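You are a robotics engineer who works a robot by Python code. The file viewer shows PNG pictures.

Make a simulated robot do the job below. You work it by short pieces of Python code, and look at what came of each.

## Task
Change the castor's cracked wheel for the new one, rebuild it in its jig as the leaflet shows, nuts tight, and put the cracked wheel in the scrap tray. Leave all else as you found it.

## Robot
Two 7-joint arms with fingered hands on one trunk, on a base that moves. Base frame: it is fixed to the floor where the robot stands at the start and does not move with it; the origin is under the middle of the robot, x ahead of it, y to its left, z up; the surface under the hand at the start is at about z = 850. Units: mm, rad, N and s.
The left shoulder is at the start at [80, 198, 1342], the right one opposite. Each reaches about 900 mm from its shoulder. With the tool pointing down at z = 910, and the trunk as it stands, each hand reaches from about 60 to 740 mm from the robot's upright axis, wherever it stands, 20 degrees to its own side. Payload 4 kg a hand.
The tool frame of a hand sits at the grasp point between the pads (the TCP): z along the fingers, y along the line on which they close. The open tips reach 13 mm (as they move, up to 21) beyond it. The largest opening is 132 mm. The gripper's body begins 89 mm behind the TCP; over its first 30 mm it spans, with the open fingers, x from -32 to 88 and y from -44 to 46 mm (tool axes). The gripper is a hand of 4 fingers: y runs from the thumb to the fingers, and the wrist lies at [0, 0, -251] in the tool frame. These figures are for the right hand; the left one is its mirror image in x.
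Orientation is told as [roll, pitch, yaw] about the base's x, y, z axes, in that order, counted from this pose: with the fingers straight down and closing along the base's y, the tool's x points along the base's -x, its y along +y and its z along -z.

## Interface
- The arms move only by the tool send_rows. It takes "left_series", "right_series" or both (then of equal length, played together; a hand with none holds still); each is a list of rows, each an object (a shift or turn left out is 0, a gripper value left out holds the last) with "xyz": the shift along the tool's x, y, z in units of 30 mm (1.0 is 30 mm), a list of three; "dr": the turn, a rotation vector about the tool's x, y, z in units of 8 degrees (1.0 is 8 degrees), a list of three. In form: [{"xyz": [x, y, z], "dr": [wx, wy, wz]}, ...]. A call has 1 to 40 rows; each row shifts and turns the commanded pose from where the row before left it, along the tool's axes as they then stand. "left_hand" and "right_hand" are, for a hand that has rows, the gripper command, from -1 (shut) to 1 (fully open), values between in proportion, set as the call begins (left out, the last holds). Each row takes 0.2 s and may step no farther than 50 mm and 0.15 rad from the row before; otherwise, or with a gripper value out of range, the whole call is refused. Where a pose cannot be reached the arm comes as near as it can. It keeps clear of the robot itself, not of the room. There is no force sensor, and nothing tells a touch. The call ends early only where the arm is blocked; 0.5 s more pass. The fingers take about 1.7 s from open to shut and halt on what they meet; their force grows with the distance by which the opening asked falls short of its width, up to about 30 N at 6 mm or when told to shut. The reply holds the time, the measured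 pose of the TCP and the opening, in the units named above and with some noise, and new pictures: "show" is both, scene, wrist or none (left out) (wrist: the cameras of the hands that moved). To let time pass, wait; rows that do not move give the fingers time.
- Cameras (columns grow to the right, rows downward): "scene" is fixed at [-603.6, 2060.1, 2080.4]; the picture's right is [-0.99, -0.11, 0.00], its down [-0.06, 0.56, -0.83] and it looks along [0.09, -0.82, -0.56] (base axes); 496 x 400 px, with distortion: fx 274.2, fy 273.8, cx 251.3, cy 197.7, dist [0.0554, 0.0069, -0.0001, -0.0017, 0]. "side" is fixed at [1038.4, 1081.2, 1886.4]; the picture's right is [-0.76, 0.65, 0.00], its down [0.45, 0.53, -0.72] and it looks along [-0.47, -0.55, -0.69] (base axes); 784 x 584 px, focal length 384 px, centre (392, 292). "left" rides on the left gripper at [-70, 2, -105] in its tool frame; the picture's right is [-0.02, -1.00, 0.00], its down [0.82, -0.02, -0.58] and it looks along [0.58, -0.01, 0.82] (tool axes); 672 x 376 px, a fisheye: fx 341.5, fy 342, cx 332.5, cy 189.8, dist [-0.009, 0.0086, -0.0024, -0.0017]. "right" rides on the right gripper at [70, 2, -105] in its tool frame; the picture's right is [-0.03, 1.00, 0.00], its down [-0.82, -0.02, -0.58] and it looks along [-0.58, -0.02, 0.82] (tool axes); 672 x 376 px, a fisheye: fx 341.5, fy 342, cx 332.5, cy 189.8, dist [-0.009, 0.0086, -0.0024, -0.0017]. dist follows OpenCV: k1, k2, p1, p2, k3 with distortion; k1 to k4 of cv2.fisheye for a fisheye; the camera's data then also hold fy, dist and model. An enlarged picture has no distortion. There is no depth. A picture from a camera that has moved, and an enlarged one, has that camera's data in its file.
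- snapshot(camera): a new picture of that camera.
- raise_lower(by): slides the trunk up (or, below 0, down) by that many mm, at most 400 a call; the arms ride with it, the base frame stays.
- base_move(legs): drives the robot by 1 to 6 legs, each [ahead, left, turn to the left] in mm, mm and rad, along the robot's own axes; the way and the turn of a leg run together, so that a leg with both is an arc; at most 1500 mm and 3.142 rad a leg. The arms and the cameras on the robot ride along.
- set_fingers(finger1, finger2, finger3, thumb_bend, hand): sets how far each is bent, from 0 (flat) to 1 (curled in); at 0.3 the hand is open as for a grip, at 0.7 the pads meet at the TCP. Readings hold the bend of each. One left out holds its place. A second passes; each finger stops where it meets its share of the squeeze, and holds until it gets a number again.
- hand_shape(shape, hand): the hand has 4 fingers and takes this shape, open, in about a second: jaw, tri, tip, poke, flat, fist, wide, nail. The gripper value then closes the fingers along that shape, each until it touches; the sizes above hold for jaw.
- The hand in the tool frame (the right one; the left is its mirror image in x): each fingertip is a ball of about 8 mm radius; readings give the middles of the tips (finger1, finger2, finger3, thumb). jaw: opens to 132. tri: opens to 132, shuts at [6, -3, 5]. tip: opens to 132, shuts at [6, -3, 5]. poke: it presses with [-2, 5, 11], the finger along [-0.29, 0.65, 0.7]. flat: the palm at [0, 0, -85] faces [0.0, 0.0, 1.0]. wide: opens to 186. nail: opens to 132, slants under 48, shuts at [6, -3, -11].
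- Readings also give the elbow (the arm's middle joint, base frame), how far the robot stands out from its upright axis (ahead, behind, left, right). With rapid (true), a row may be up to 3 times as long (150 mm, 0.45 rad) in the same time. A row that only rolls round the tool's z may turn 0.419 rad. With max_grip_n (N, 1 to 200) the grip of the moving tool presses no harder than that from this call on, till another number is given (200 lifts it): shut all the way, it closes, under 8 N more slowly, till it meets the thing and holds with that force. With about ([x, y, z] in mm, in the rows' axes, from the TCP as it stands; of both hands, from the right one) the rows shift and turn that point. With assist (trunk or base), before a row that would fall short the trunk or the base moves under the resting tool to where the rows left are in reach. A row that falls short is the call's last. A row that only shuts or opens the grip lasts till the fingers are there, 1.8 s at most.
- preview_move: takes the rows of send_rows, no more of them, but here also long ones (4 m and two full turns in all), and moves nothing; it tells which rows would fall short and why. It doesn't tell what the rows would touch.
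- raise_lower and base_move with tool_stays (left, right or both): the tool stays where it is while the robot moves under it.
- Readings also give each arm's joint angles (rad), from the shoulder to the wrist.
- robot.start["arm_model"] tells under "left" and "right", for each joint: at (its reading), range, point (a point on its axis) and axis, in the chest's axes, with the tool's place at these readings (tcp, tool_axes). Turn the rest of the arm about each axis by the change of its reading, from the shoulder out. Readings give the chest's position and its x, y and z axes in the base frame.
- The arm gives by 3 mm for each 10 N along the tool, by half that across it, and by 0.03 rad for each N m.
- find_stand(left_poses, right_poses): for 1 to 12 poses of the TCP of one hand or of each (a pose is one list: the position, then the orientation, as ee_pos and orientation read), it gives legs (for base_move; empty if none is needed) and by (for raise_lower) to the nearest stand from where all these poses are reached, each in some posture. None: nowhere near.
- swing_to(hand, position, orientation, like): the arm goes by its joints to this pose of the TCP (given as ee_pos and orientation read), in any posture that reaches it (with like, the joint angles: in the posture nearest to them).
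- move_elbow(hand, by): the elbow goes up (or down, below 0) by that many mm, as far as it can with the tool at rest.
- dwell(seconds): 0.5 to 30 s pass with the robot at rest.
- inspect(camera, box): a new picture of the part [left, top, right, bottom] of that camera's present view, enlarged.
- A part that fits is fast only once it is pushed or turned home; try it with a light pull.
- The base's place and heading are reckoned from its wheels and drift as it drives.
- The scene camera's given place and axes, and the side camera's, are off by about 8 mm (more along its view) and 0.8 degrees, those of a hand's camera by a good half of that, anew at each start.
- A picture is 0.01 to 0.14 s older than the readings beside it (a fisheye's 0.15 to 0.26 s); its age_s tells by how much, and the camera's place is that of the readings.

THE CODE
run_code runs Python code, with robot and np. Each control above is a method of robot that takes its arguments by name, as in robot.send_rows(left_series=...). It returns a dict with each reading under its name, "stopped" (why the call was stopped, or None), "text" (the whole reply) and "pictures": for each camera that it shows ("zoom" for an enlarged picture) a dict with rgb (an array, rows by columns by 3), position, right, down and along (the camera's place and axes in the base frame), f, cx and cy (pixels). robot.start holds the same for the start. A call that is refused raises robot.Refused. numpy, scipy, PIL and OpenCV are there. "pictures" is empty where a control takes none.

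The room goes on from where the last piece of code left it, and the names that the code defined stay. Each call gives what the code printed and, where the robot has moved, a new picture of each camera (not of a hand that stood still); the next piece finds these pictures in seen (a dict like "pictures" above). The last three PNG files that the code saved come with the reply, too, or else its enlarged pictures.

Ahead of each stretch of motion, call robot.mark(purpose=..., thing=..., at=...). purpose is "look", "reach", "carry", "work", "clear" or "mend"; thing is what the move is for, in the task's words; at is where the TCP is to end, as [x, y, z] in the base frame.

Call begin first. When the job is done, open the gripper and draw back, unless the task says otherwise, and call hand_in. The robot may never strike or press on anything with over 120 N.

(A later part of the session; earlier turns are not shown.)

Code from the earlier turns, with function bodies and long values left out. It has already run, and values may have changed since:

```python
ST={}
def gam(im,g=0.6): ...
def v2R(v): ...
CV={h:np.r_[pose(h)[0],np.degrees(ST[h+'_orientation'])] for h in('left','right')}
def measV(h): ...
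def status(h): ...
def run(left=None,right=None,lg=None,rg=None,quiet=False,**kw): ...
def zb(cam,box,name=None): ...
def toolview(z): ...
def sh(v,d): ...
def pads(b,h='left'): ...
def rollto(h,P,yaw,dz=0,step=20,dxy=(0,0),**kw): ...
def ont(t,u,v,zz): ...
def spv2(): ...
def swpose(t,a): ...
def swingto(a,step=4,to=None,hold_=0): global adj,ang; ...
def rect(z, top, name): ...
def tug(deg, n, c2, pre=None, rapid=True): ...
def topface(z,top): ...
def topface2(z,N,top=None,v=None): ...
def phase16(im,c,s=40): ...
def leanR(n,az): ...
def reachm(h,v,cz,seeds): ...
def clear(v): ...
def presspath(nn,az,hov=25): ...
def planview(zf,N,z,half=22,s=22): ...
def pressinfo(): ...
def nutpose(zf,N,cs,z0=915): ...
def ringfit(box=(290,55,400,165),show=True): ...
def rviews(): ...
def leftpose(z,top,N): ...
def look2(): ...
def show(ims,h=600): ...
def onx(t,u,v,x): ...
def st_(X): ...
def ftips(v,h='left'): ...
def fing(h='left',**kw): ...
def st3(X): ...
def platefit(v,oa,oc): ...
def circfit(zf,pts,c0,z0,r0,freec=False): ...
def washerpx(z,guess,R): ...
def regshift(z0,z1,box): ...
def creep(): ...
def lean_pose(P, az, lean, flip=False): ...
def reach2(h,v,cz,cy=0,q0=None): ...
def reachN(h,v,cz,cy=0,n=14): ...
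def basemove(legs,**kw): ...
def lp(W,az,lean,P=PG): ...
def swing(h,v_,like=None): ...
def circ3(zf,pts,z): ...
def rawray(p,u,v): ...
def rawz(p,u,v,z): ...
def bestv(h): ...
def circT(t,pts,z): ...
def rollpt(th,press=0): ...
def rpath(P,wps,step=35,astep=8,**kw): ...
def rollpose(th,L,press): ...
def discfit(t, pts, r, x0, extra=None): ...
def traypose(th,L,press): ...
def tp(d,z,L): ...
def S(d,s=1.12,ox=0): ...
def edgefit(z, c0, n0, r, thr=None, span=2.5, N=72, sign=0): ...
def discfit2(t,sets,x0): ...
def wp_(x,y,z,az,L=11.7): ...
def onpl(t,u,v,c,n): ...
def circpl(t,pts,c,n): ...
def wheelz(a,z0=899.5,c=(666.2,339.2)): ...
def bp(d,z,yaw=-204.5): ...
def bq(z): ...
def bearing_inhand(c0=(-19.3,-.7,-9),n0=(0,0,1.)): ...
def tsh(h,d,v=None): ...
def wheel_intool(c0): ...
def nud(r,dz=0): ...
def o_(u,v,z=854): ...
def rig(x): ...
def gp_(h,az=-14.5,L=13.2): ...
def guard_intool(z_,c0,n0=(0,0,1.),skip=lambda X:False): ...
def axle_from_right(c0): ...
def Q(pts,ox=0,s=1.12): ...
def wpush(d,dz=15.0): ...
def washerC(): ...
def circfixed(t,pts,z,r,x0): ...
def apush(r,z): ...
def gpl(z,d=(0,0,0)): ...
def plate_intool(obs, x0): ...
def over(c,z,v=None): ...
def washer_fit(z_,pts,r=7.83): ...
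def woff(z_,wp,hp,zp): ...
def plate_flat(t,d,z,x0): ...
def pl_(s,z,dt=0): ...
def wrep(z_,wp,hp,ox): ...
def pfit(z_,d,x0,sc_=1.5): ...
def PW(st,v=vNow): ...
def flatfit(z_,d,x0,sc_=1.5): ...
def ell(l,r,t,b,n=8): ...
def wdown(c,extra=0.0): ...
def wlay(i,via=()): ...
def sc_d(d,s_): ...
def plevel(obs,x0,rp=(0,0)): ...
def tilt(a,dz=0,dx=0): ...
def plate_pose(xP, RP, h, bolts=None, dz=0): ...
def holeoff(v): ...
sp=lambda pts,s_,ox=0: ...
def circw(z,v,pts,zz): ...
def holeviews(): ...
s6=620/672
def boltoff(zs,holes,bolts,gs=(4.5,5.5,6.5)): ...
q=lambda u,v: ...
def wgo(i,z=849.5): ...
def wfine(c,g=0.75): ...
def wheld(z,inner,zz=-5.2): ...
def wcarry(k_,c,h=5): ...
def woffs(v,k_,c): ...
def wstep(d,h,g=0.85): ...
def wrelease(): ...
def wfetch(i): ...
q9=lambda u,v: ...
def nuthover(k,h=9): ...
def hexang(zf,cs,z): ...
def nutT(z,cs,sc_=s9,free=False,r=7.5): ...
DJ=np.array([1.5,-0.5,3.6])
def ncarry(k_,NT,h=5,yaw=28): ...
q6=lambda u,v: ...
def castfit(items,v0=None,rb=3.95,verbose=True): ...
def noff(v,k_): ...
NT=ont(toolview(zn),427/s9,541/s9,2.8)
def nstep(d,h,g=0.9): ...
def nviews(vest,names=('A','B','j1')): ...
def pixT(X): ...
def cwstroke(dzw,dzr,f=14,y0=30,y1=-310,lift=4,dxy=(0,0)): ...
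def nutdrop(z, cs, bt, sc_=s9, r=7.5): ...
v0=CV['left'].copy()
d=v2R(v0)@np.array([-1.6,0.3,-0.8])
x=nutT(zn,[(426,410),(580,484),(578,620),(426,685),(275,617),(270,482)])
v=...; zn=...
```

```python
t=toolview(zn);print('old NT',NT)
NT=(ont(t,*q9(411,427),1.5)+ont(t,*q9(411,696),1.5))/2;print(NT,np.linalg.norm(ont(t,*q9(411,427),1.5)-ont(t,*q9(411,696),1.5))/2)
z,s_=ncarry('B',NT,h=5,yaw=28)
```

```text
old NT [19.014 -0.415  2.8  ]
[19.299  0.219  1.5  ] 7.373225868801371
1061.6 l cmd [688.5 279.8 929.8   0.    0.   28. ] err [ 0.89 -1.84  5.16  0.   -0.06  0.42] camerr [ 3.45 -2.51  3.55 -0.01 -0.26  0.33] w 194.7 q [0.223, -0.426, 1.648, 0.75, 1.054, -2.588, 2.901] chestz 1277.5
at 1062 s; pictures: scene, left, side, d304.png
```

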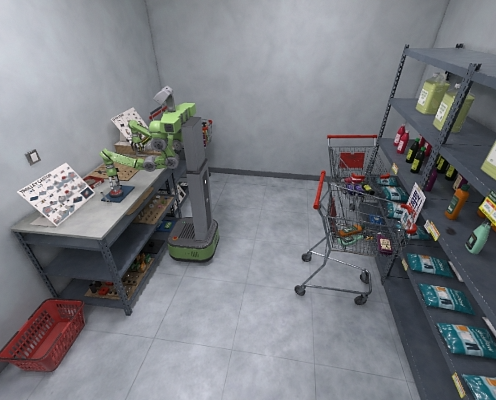

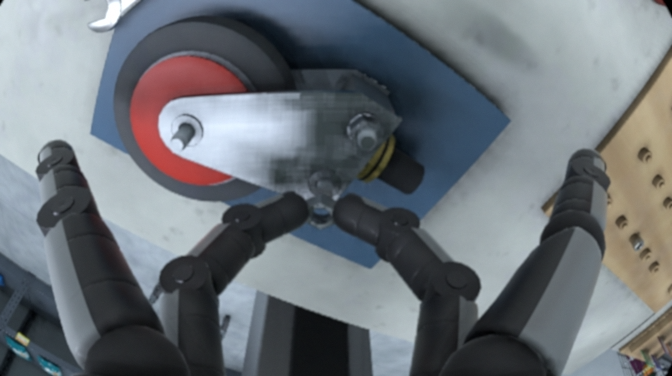

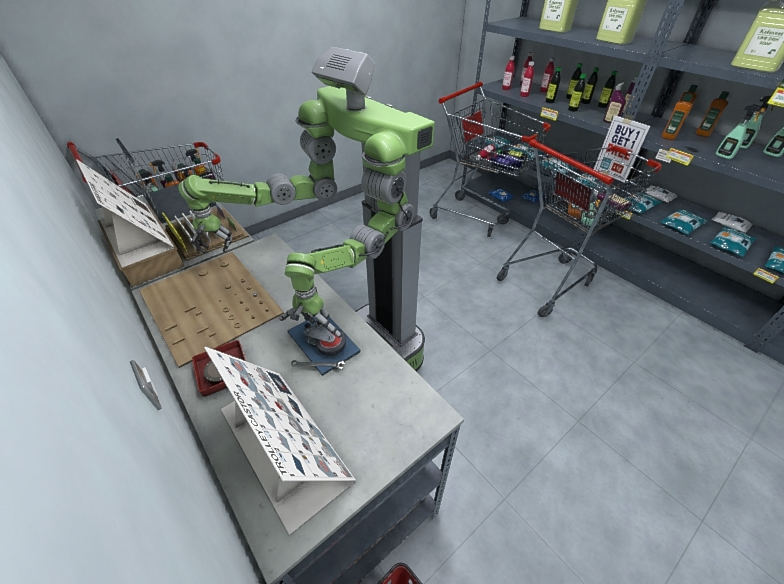

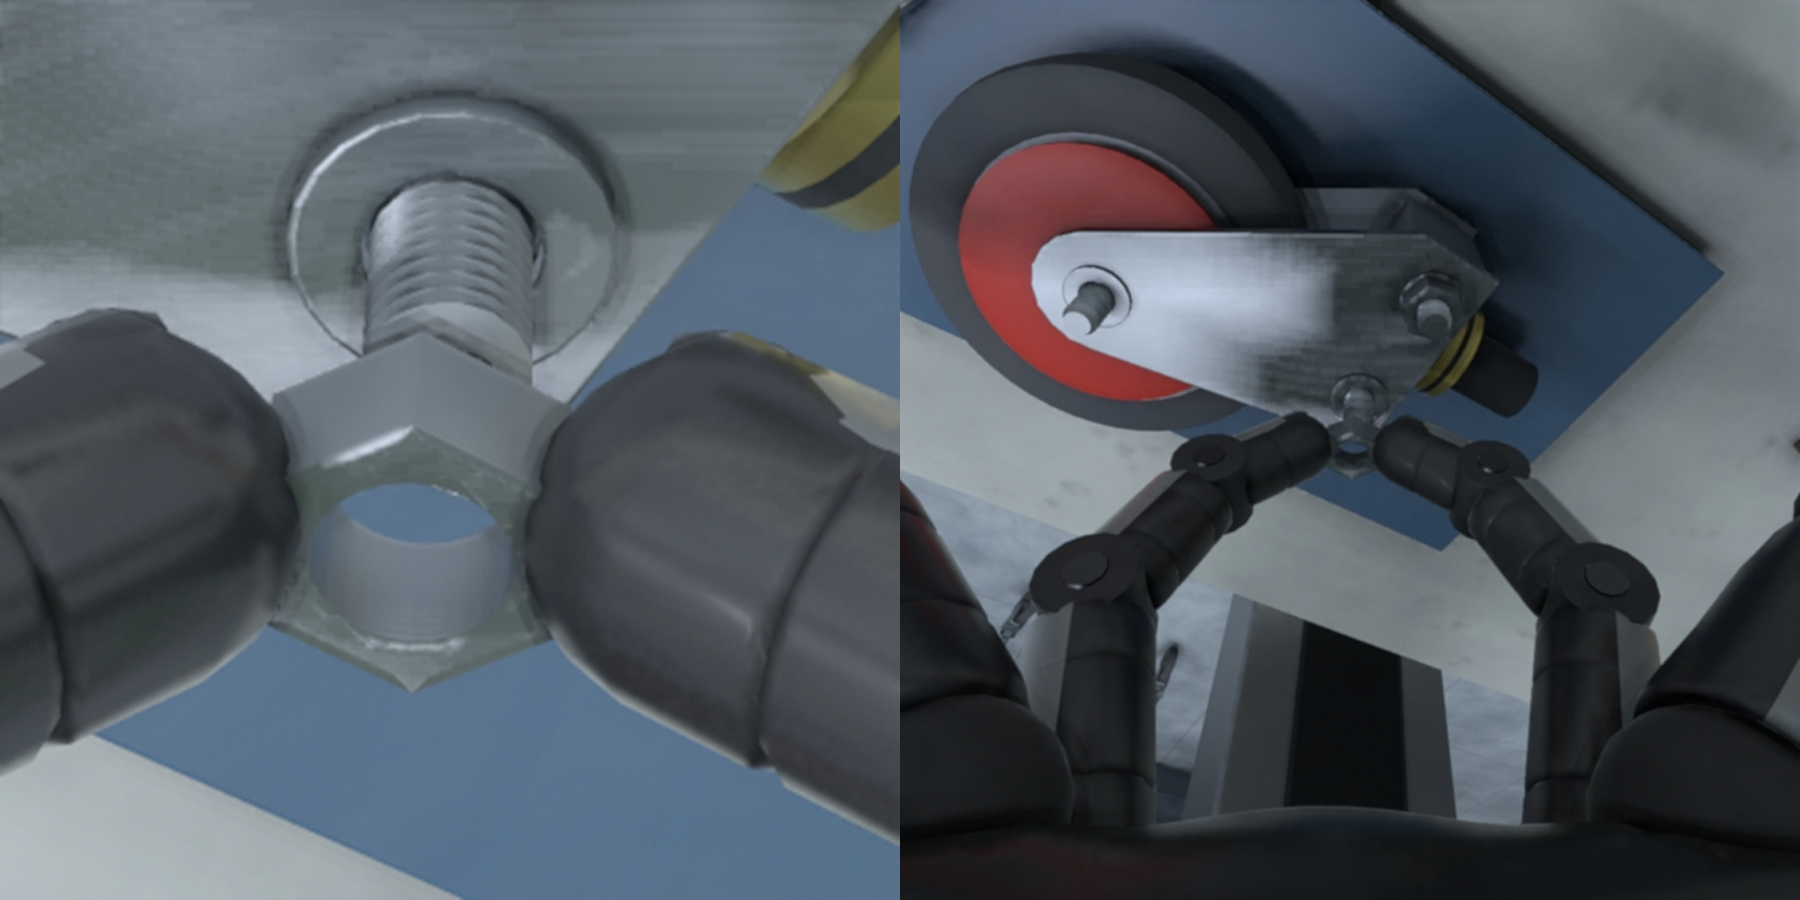

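```python
vest=np.r_[CV['left'][:3]+DJ,CV['left'][3:]]
zs,zn=nviews(vest,('A','C','j1'))
```

```text
at 1062 s; pictures: d305.png, d306.png
```

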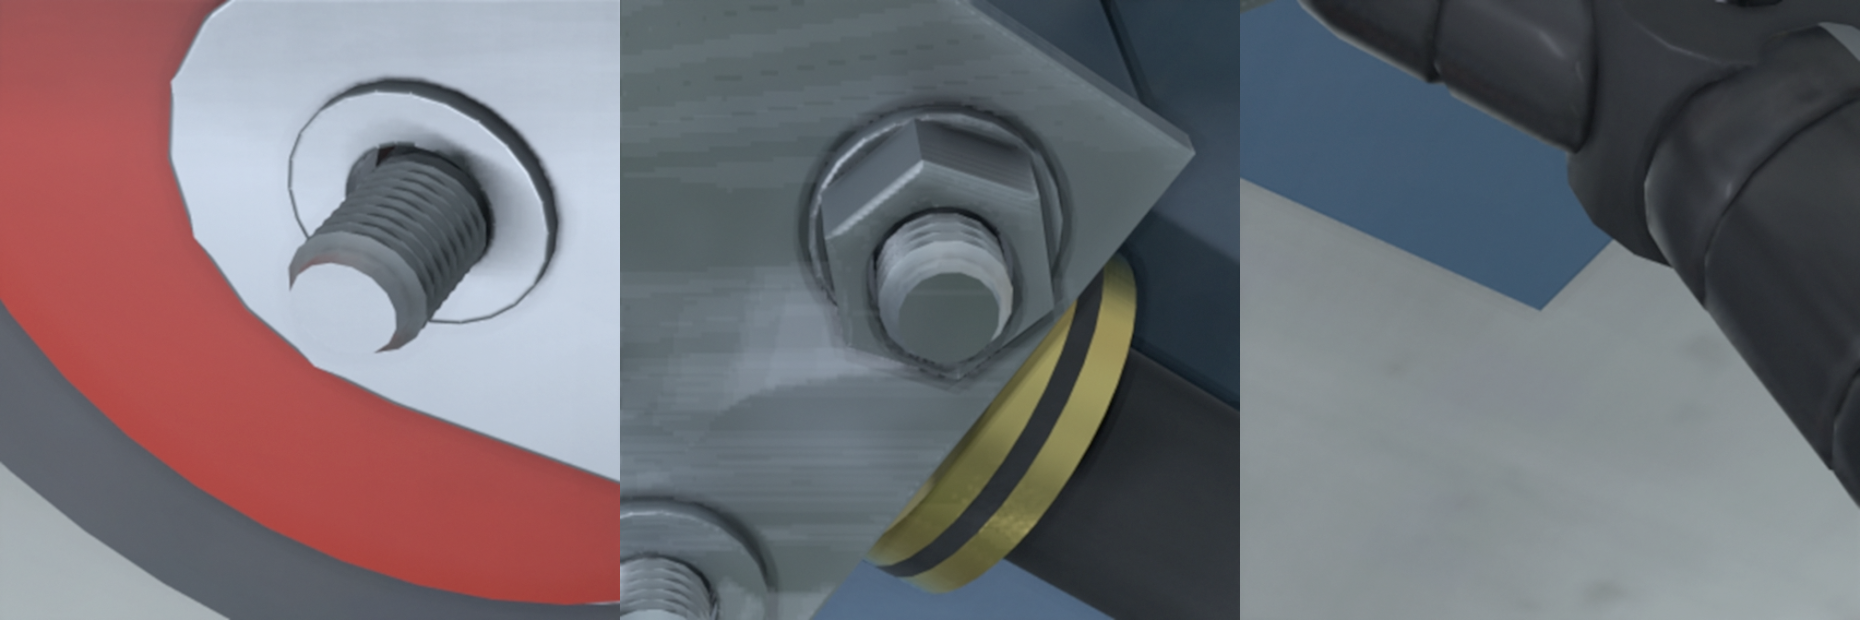

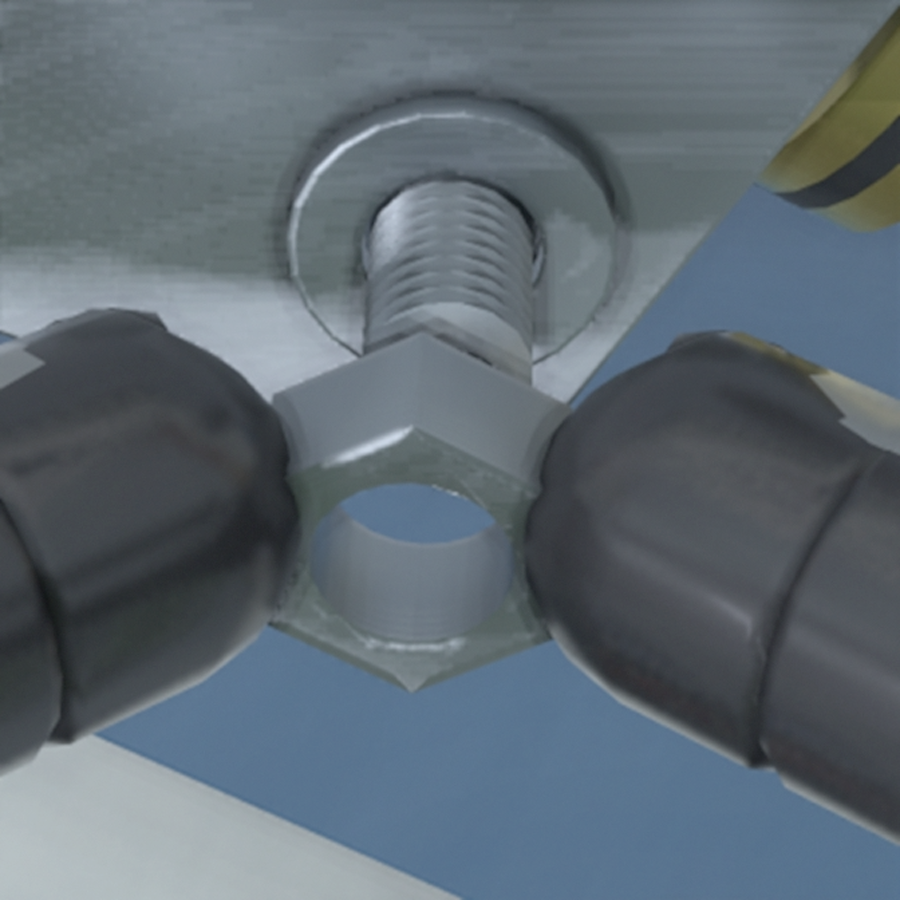

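```python
NT=(ont(toolview(zn),*q9(412,426),1.5)+ont(toolview(zn),*q9(413,693),1.5))/2;print(NT)
vv=castfit([(zs[0],'pt','A',q6(343,310)),(zs[1],'pt','C',q6(950-620,319)),(zs[2],'pt','j1',q6(1540-1240,310)),(zn,'side','B',[q9(364,345),q9(532,365)])])
d=noff(vv,'B')
```

```text
[19.184  0.156  1.5  ]
pose [689.86 280.73 934.17  -0.06  -0.15  28.58] d [ 1.35  0.89  4.33 -0.06 -0.15  0.58] res [ 0.2  0.6 -0.   0.6  0.  -0.2  0.6  0.2 -0.7 -0.7]
nut bottom - bolt top [0.09 1.22 5.68] in tool [-0.68  1.02 -5.68]
at 1062 s; pictures: none, as the robot has not moved
```

```python
nstep(d,1.0,g=1.0)
vest=np.r_[CV['left'][:3]+[1.35,0.9,4.3],CV['left'][3:]]
zs,zn=nviews(vest,('A','C','j1'))
```

```text
1062.5 l cmd [688.4 278.6 925.2   0.    0.   28. ] err [ 1.98 -0.82  4.25  0.   -0.06  0.42] camerr [ 4.03 -1.23  2.49 -0.02 -0.21  0.41] w 194.7 q [0.222, -0.428, 1.632, 0.761, 1.042, -2.573, 2.89] chestz 1277.5
at 1063 s; pictures: scene, left, side, d307.png, d308.png
```

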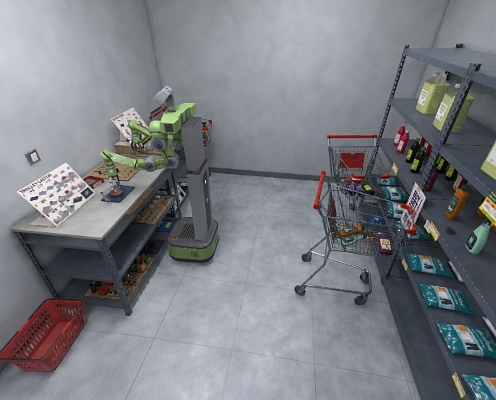

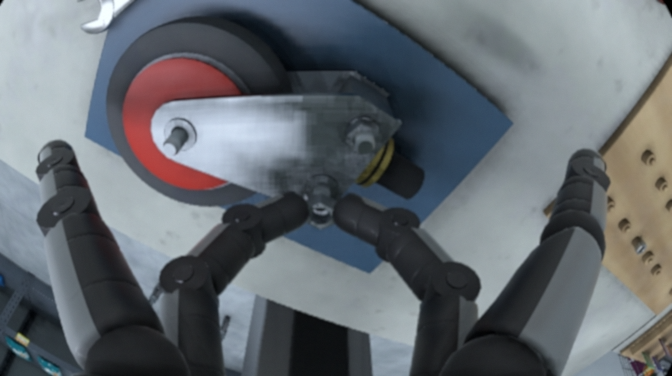

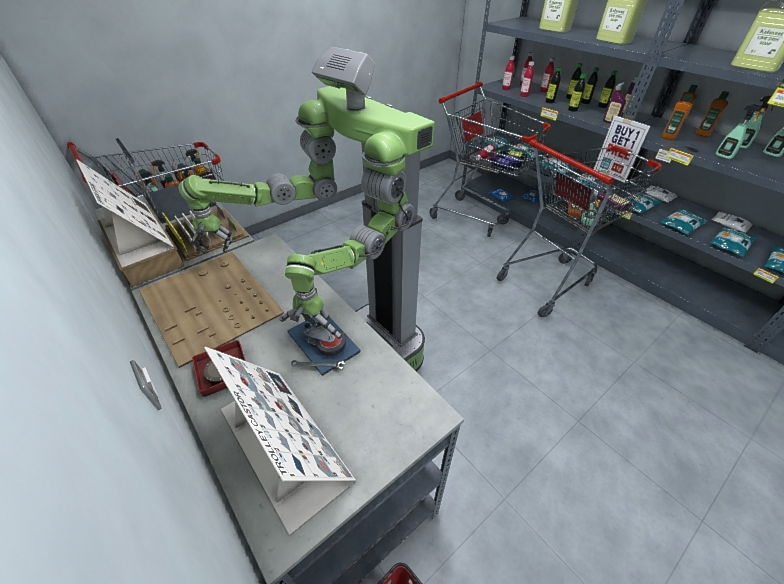

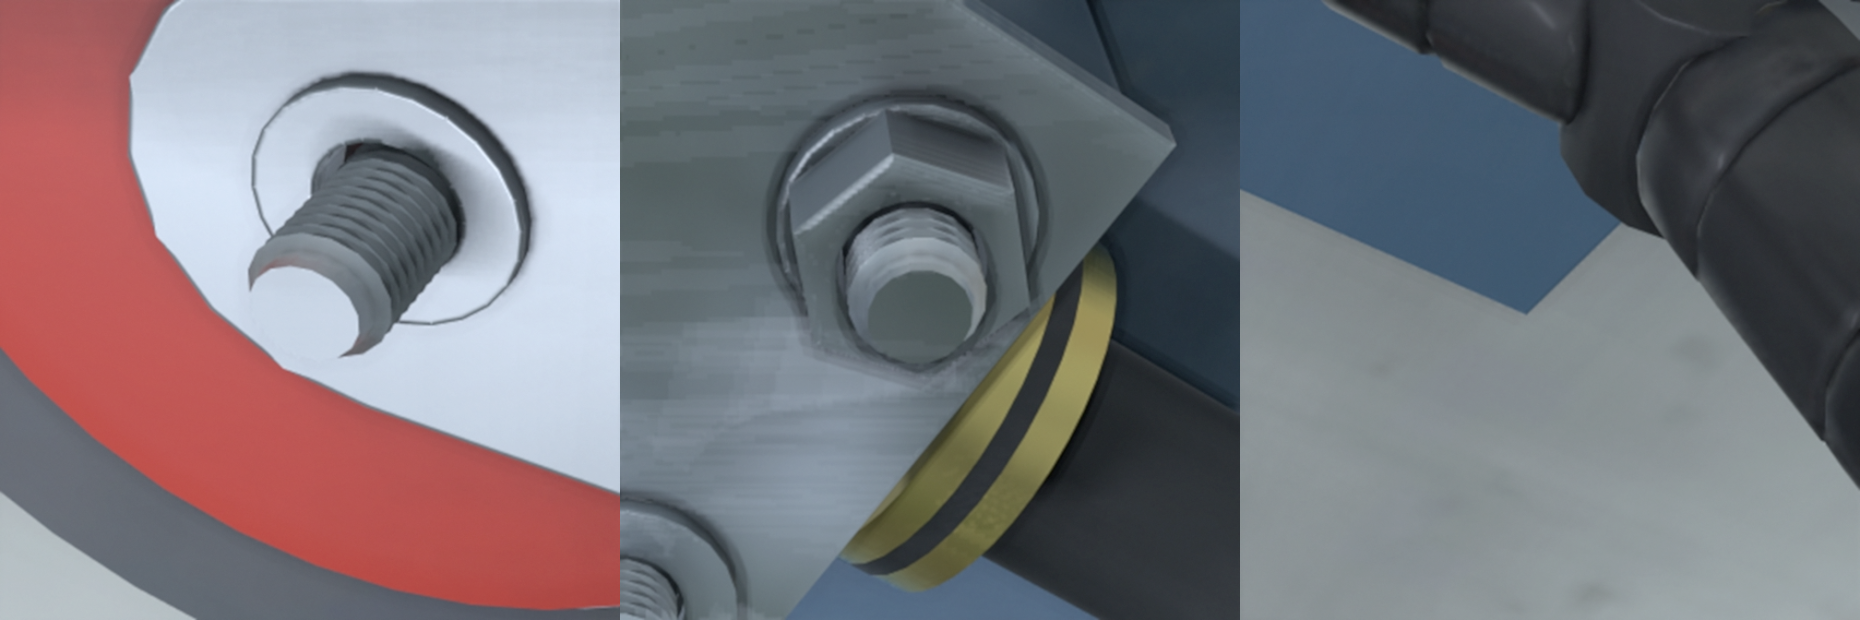

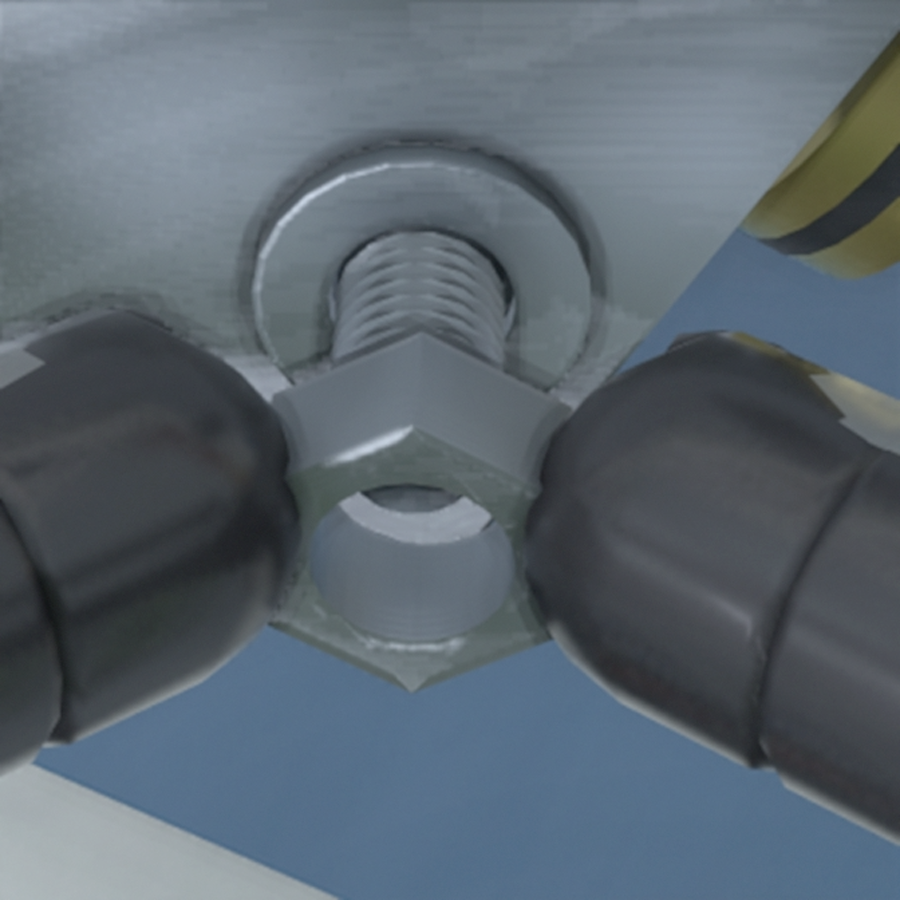

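```python
vv=castfit([(zs[0],'pt','A',q6(304,314)),(zs[1],'pt','C',q6(920-620,318)),(zs[2],'pt','j1',q6(1527-1240,314)),(zn,'side','B',[q9(333,350),q9(505,355)])])
d=noff(vv,'B')
```

```text
pose [690.03 279.28 928.98  -0.05  -0.14  28.51] d [ 1.61  0.66  3.83 -0.05 -0.14  0.51] res [ 0.3  0.5 -0.1  0.7  0.1 -0.4  0.4  0.3 -0.6 -0.8]
nut bottom - bolt top [ 0.25 -0.21  0.5 ] in tool [-0.12 -0.3  -0.5 ]
at 1063 s; pictures: none, as the robot has not moved
```

```python
v0=CV['left'].copy()
robot.mark(purpose='carry',thing='second nut onto bolt B',at=list(sh(v0,[0,0,-5.8])[:3].round(1)))
run(left=[sh(v0,[-0.1,0.1,-2]),sh(v0,[-0.15,0.15,-4]),sh(v0,[-0.15,0.15,-5.8])]+[sh(v0,[-0.15,0.15,-5.8])]*2)
vest=np.r_[CV['left'][:3]+[1.35,0.9,4.0],CV['left'][3:]]
zs,zn=nviews(vest,('A','C','j1'))
```

```text
1063.6 l cmd [688.3 278.8 919.4   0.    0.   28. ] err [ 3.43 -1.27  4.85  0.   -0.06  0.42] camerr [ 3.56 -1.5   3.69 -0.03 -0.13  0.43] w 194.7 q [0.222, -0.426, 1.614, 0.771, 1.03, -2.557, 2.878] chestz 1277.5
at 1064 s; pictures: scene, left, side, d309.png, d310.png
```

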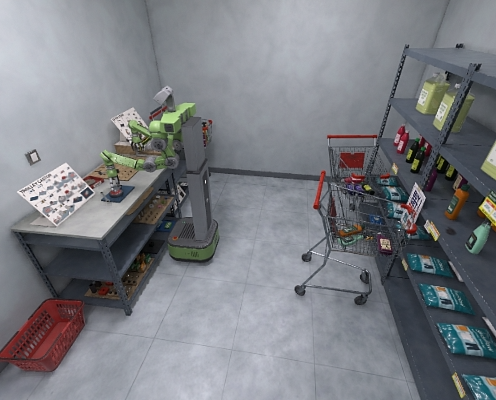

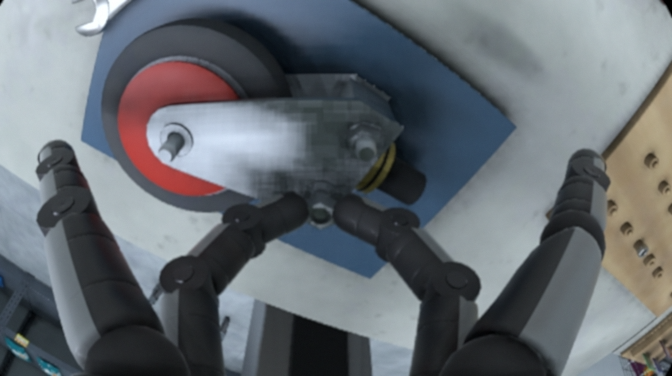

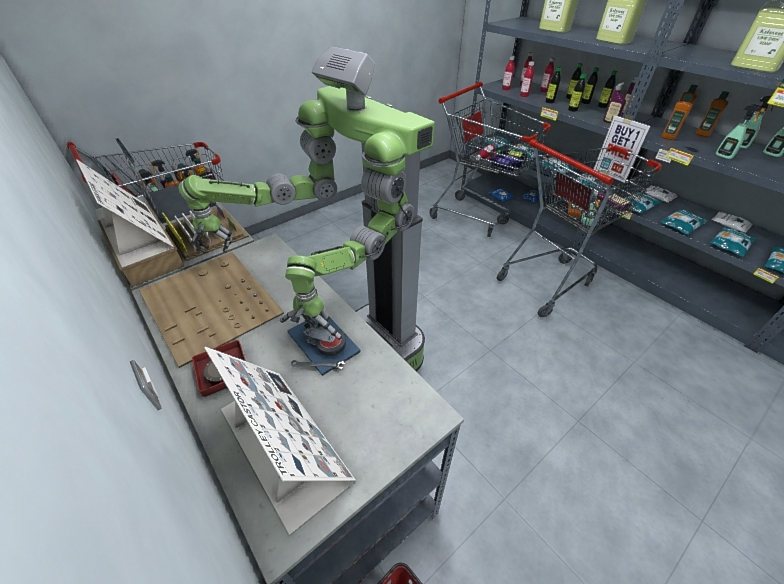

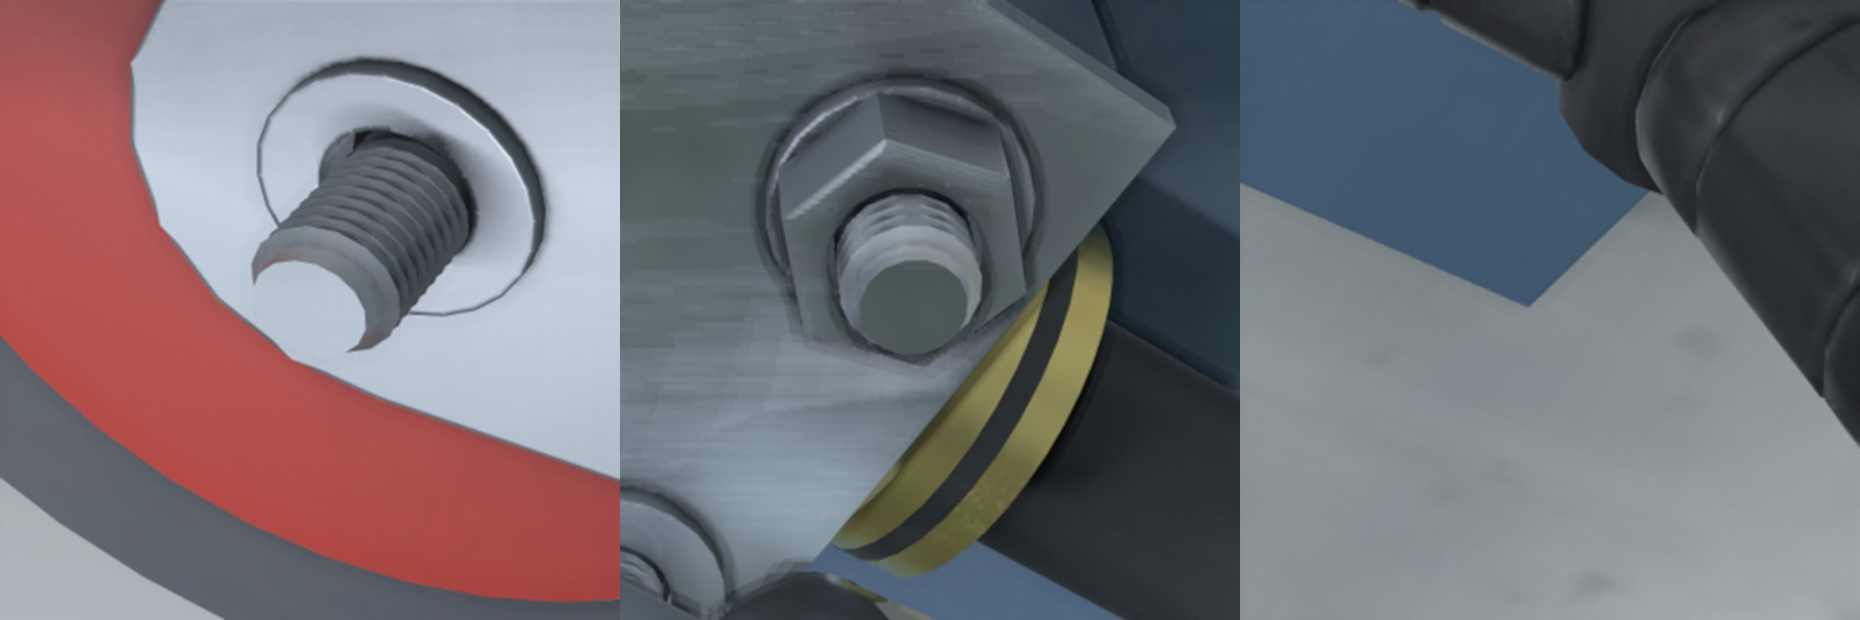

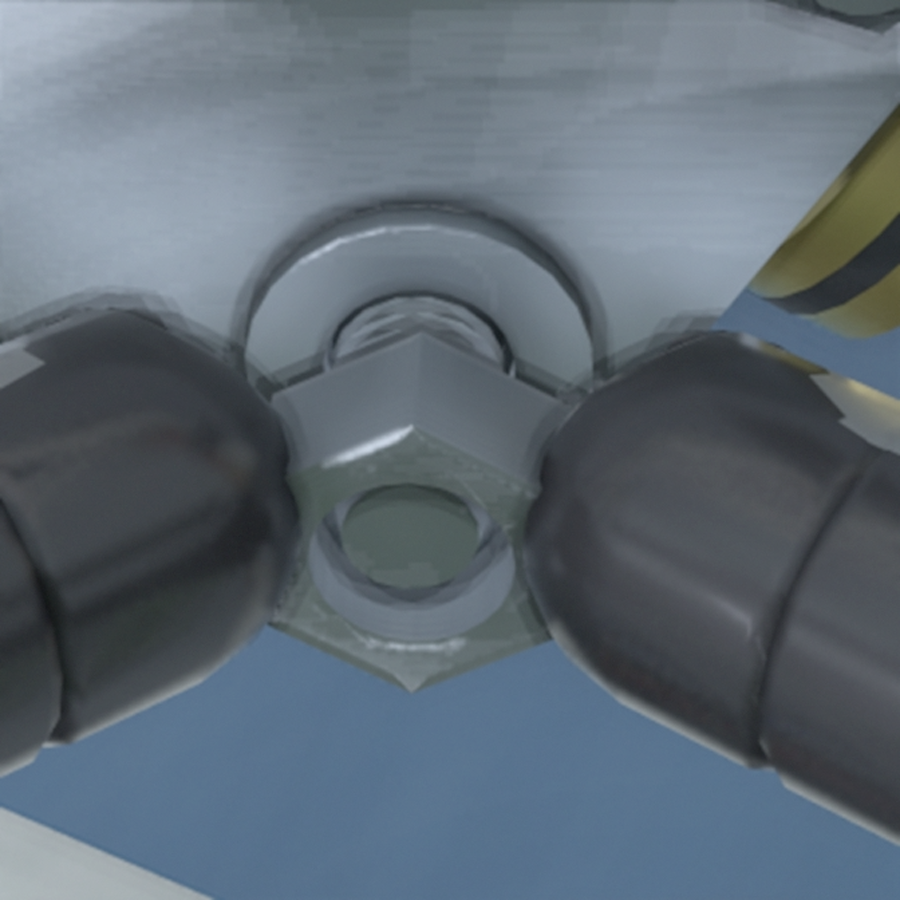

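```python
PN=np.array([19.1,0.0,4.7])
robot.mark(purpose='work',thing='run nut down bolt B',at=[684,285,917])
rollto('left',PN,-310,dz=-2.4,step=22)
zc=zb('left',[280,160,370,250]);show([gam(zc['rgb'],.75)],900)
```

```text
1068.0 yaw -310 err [ 1.7 -0.2  4.2  0.3  0.3  0.5] tips [[18.1, 11.6, 3.1], [18.0, -13.0, 2.8]] q7 -2.751
at 1068 s; pictures: scene, left, side, d311.png
```

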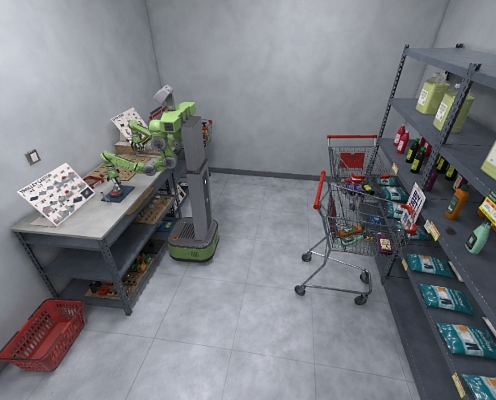

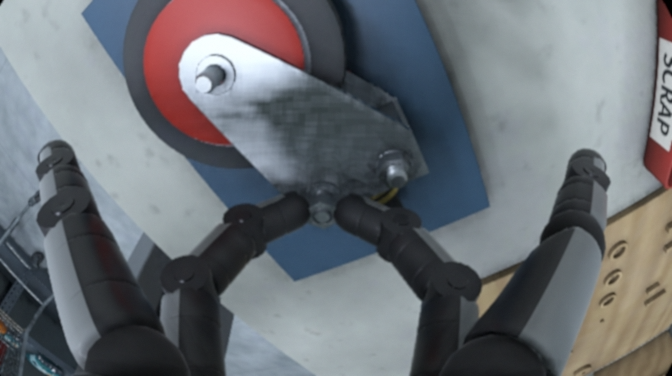

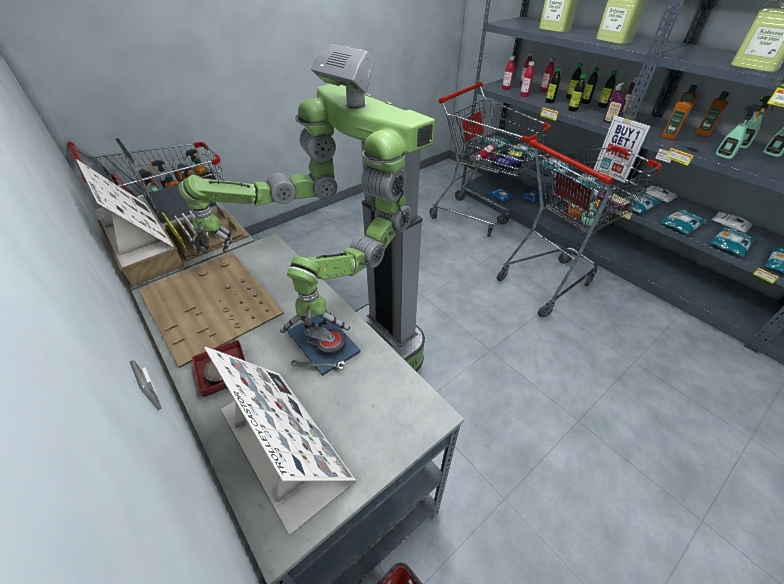

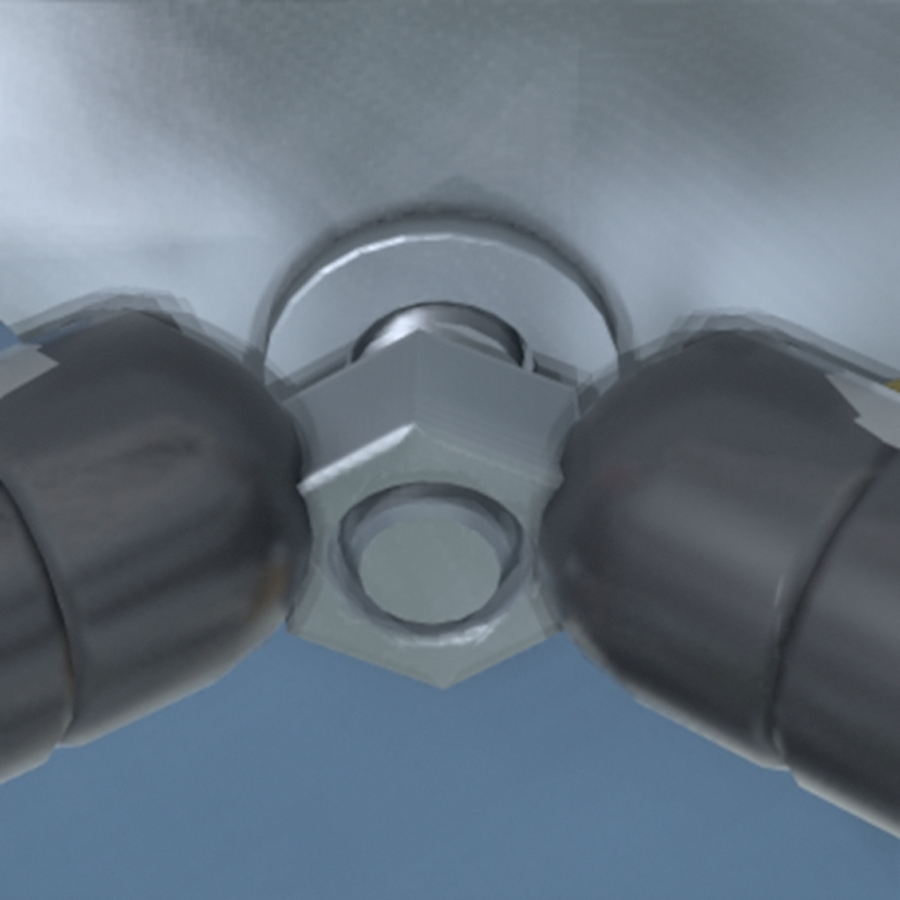

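```python
za,zc=cwstroke(-0.2,-0.6,f=14,y0=-3,y1=-310)
za2,zc2=cwstroke(-0.3,-0.5,f=16,y0=-3,y1=-310)
show([gam(za['rgb'],.75),gam(za2['rgb'],.75),gam(zc2['rgb'],.75)],620);print(CV['left'])
```

```text
1069.2 pads [[18.5, 17.5, 5.0], [17.6, -17.3, 3.7]]
1072.7 yaw -3 err [ 3.1 -2.4  4.9 -0.2  0.1  0.7] tips [[18.5, 17.5, 5.0], [17.6, -17.6, 5.6]] q7 2.396
  1073.7 pads [[18.2, 12.8, 4.0], [18.6, -12.2, 4.1]]
1077.2 yaw -310 err [ 2.  -1.   5.7  0.2  0.1  0.4] tips [[18.2, 12.8, 4.0], [18.6, -12.2, 4.1]] q7 -2.752
  1078.1 pads [[18.0, 17.3, 5.0], [17.6, -18.3, 4.6]]
1081.6 yaw -3 err [ 2.4 -3.8  6.5 -0.2  0.2  0.5] tips [[18.0, 17.3, 5.0], [17.6, -18.3, 4.6]] q7 2.327
  1082.6 pads [[18.1, 13.2, 4.1], [17.0, -11.3, 3.4]]
1086.2 yaw -310 err [ 2.5 -1.6  6.6 -0.1 -0.2  0.3] tips [[18.1, 13.2, 4.1], [18.0, -12.0, 3.7]] q7 -2.756
[ 683.679  284.439  915.354    0.       0.    -310.   ]
at 1086 s; pictures: scene, left, side, d312.png
```

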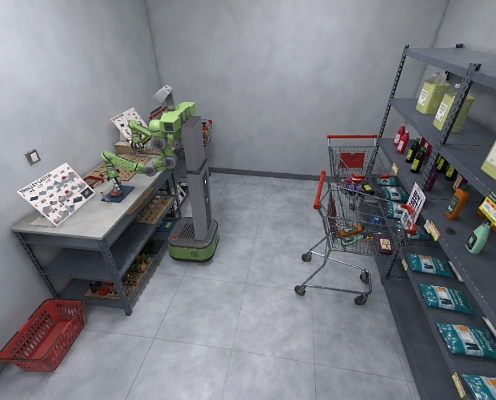

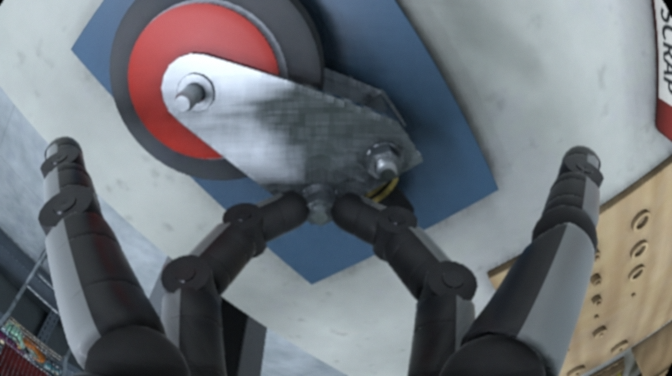

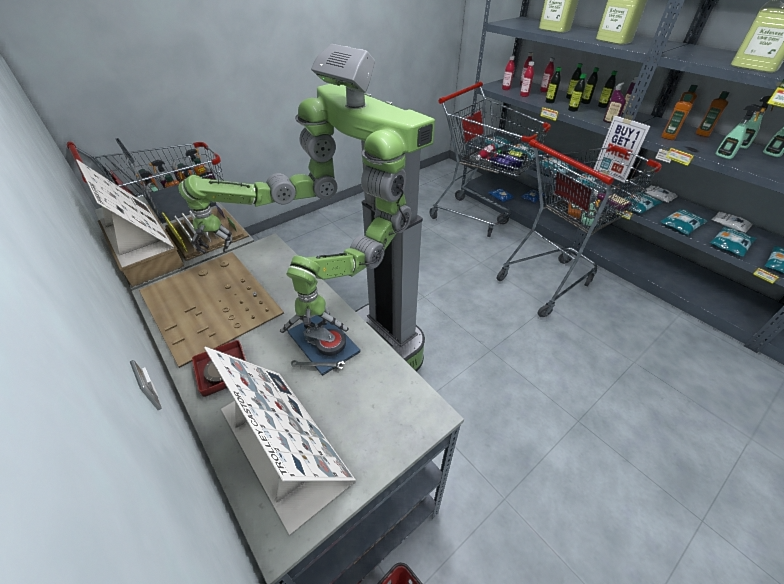

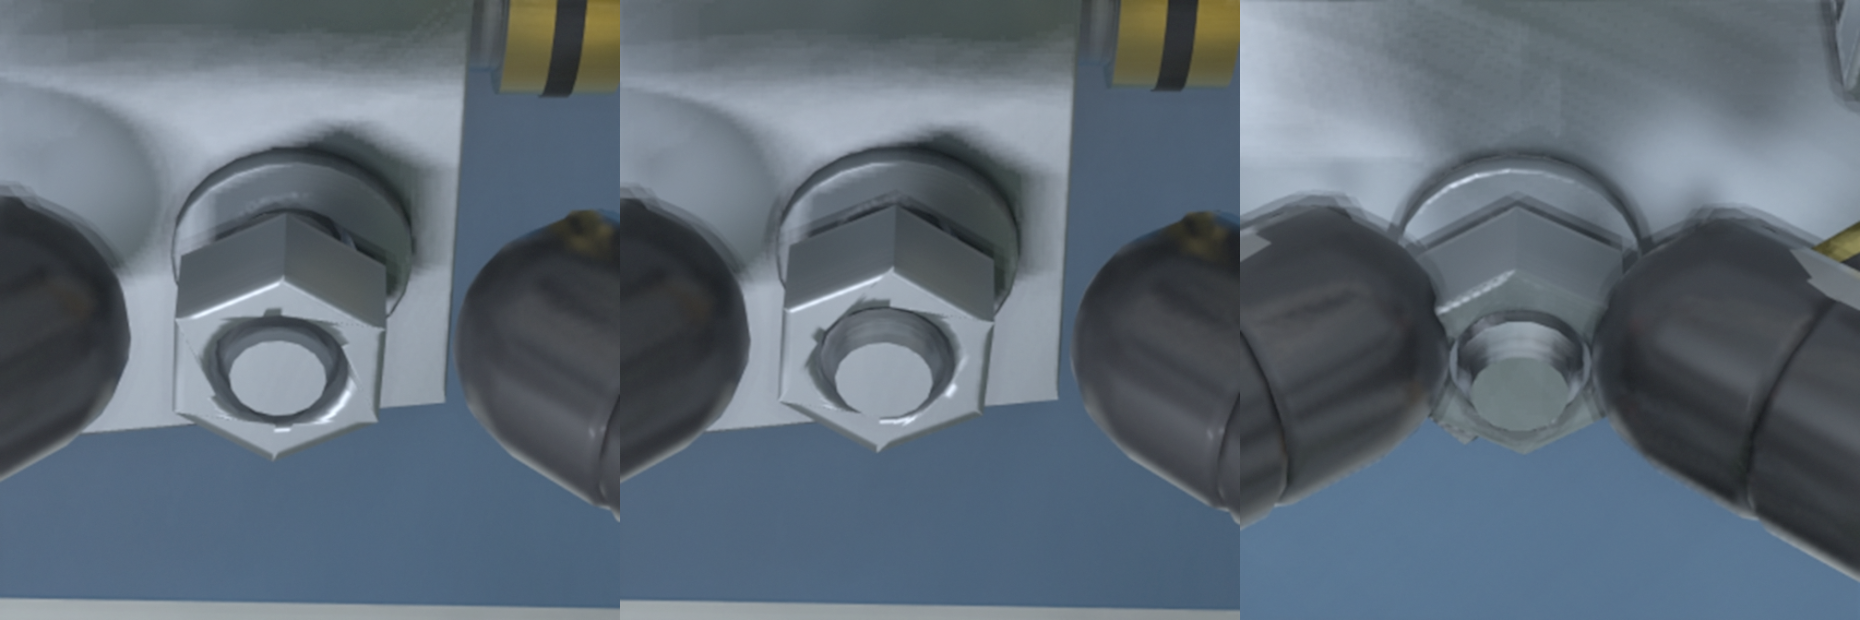

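```python
nutdrop(za,[(283,278),(384,329),(379,422),(274,460),(174,412),(175,320)],(277,378),sc_=s6)
nutdrop(za2,[(u-620,v_) for u,v_ in [(893,267),(993,322),(984,413),(878,451),(779,400),(783,310)]],(884-620,380),sc_=s6)
nutdrop(zc2,[(u-1240,v_) for u,v_ in [(1515,269),(1524,454),(1430,418),(1608,410)]],(1520-1240,394),sc_=s6)
print(status('left'),ST['left_fingertips'])
```

```text
nut top in tool [21.    0.64  5.27] ang 1.6 tilt [0. 0.] res 0.07
bolt top in tool [21.    0.69  4.63] nut top below bolt top 0.64
nut top in tool [20.38  1.48  5.44] ang 3.0 tilt [0. 0.] res 0.12
bolt top in tool [20.38  1.47  3.67] nut top below bolt top 1.77
nut top in tool [26.03  0.84 11.76] ang -3.1 tilt [0. 0.] res 0.57
bolt top in tool [26.04  0.62  9.06] nut top below bolt top 2.7
l cmd [ 683.7  284.4  915.4    0.     0.  -310. ] err [ 2.52 -1.64  6.65 -0.11 -0.17  0.31] camerr [ 3.03 -2.91  4.41 -0.06 -0.28  0.38] w 190.5 q [0.236, -0.316, 1.286, 1.1, 1.309, -2.876, -2.756] chestz 1284.0 [[-18.3, 103.9, -12.9], [18.1, 13.2, 4.1], [18.0, -12.0, 3.7], [-17.9, -102.0, -12.6]]
at 1086 s; pictures: none, as the robot has not moved
```

```python
za,zc=cwstroke(-1.4,-0.7,f=18,y0=-4,y1=-312)
zr=measV('left')[2];print('z meas',zr)
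dzw=float(np.clip(919.6-zr,-1.2,0.5))
za2,zc2=cwstroke(dzw,-0.2,f=20,y0=-6,y1=-312)
show([gam(za['rgb'],.75),gam(za2['rgb'],.75),gam(zc2['rgb'],.75)],620);print(CV['left'])
```

```text
1087.1 pads [[18.2, 18.9, 4.9], [18.4, -19.1, 5.1]]
1090.4 yaw -4 err [ 1.8 -1.8  5.7 -0.2  0.2  0.7] tips [[18.1, 17.9, 5.1], [17.7, -18.7, 6.1]] q7 2.379
  1091.3 pads [[17.8, 13.0, 3.7], [18.4, -10.7, 4.4]]
1094.7 yaw -312 err [ 1.  -2.9  7.6  0.1  0.2  0.2] tips [[17.8, 11.8, 2.9], [18.0, -12.1, 4.0]] q7 -2.786
z meas 920.9
  1096.0 pads [[18.4, 17.6, 5.1], [18.1, -17.2, 6.5]]
1099.5 yaw -6 err [ 1.5 -2.4  8.3  0.   0.1  1. ] tips [[17.9, 17.1, 5.0], [18.1, -18.1, 5.2]] q7 2.356
  1100.4 pads [[18.2, 15.7, 3.9], [18.2, -10.9, 3.0]]
1103.8 yaw -312 err [ 1.4 -3.1  8.   0.1  0.3  0.3] tips [[17.9, 12.0, 3.0], [17.2, -7.7, 2.1]] q7 -2.784
[ 684.182  284.002  911.854    0.       0.    -312.   ]
at 1104 s; pictures: scene, side, d313.png
```

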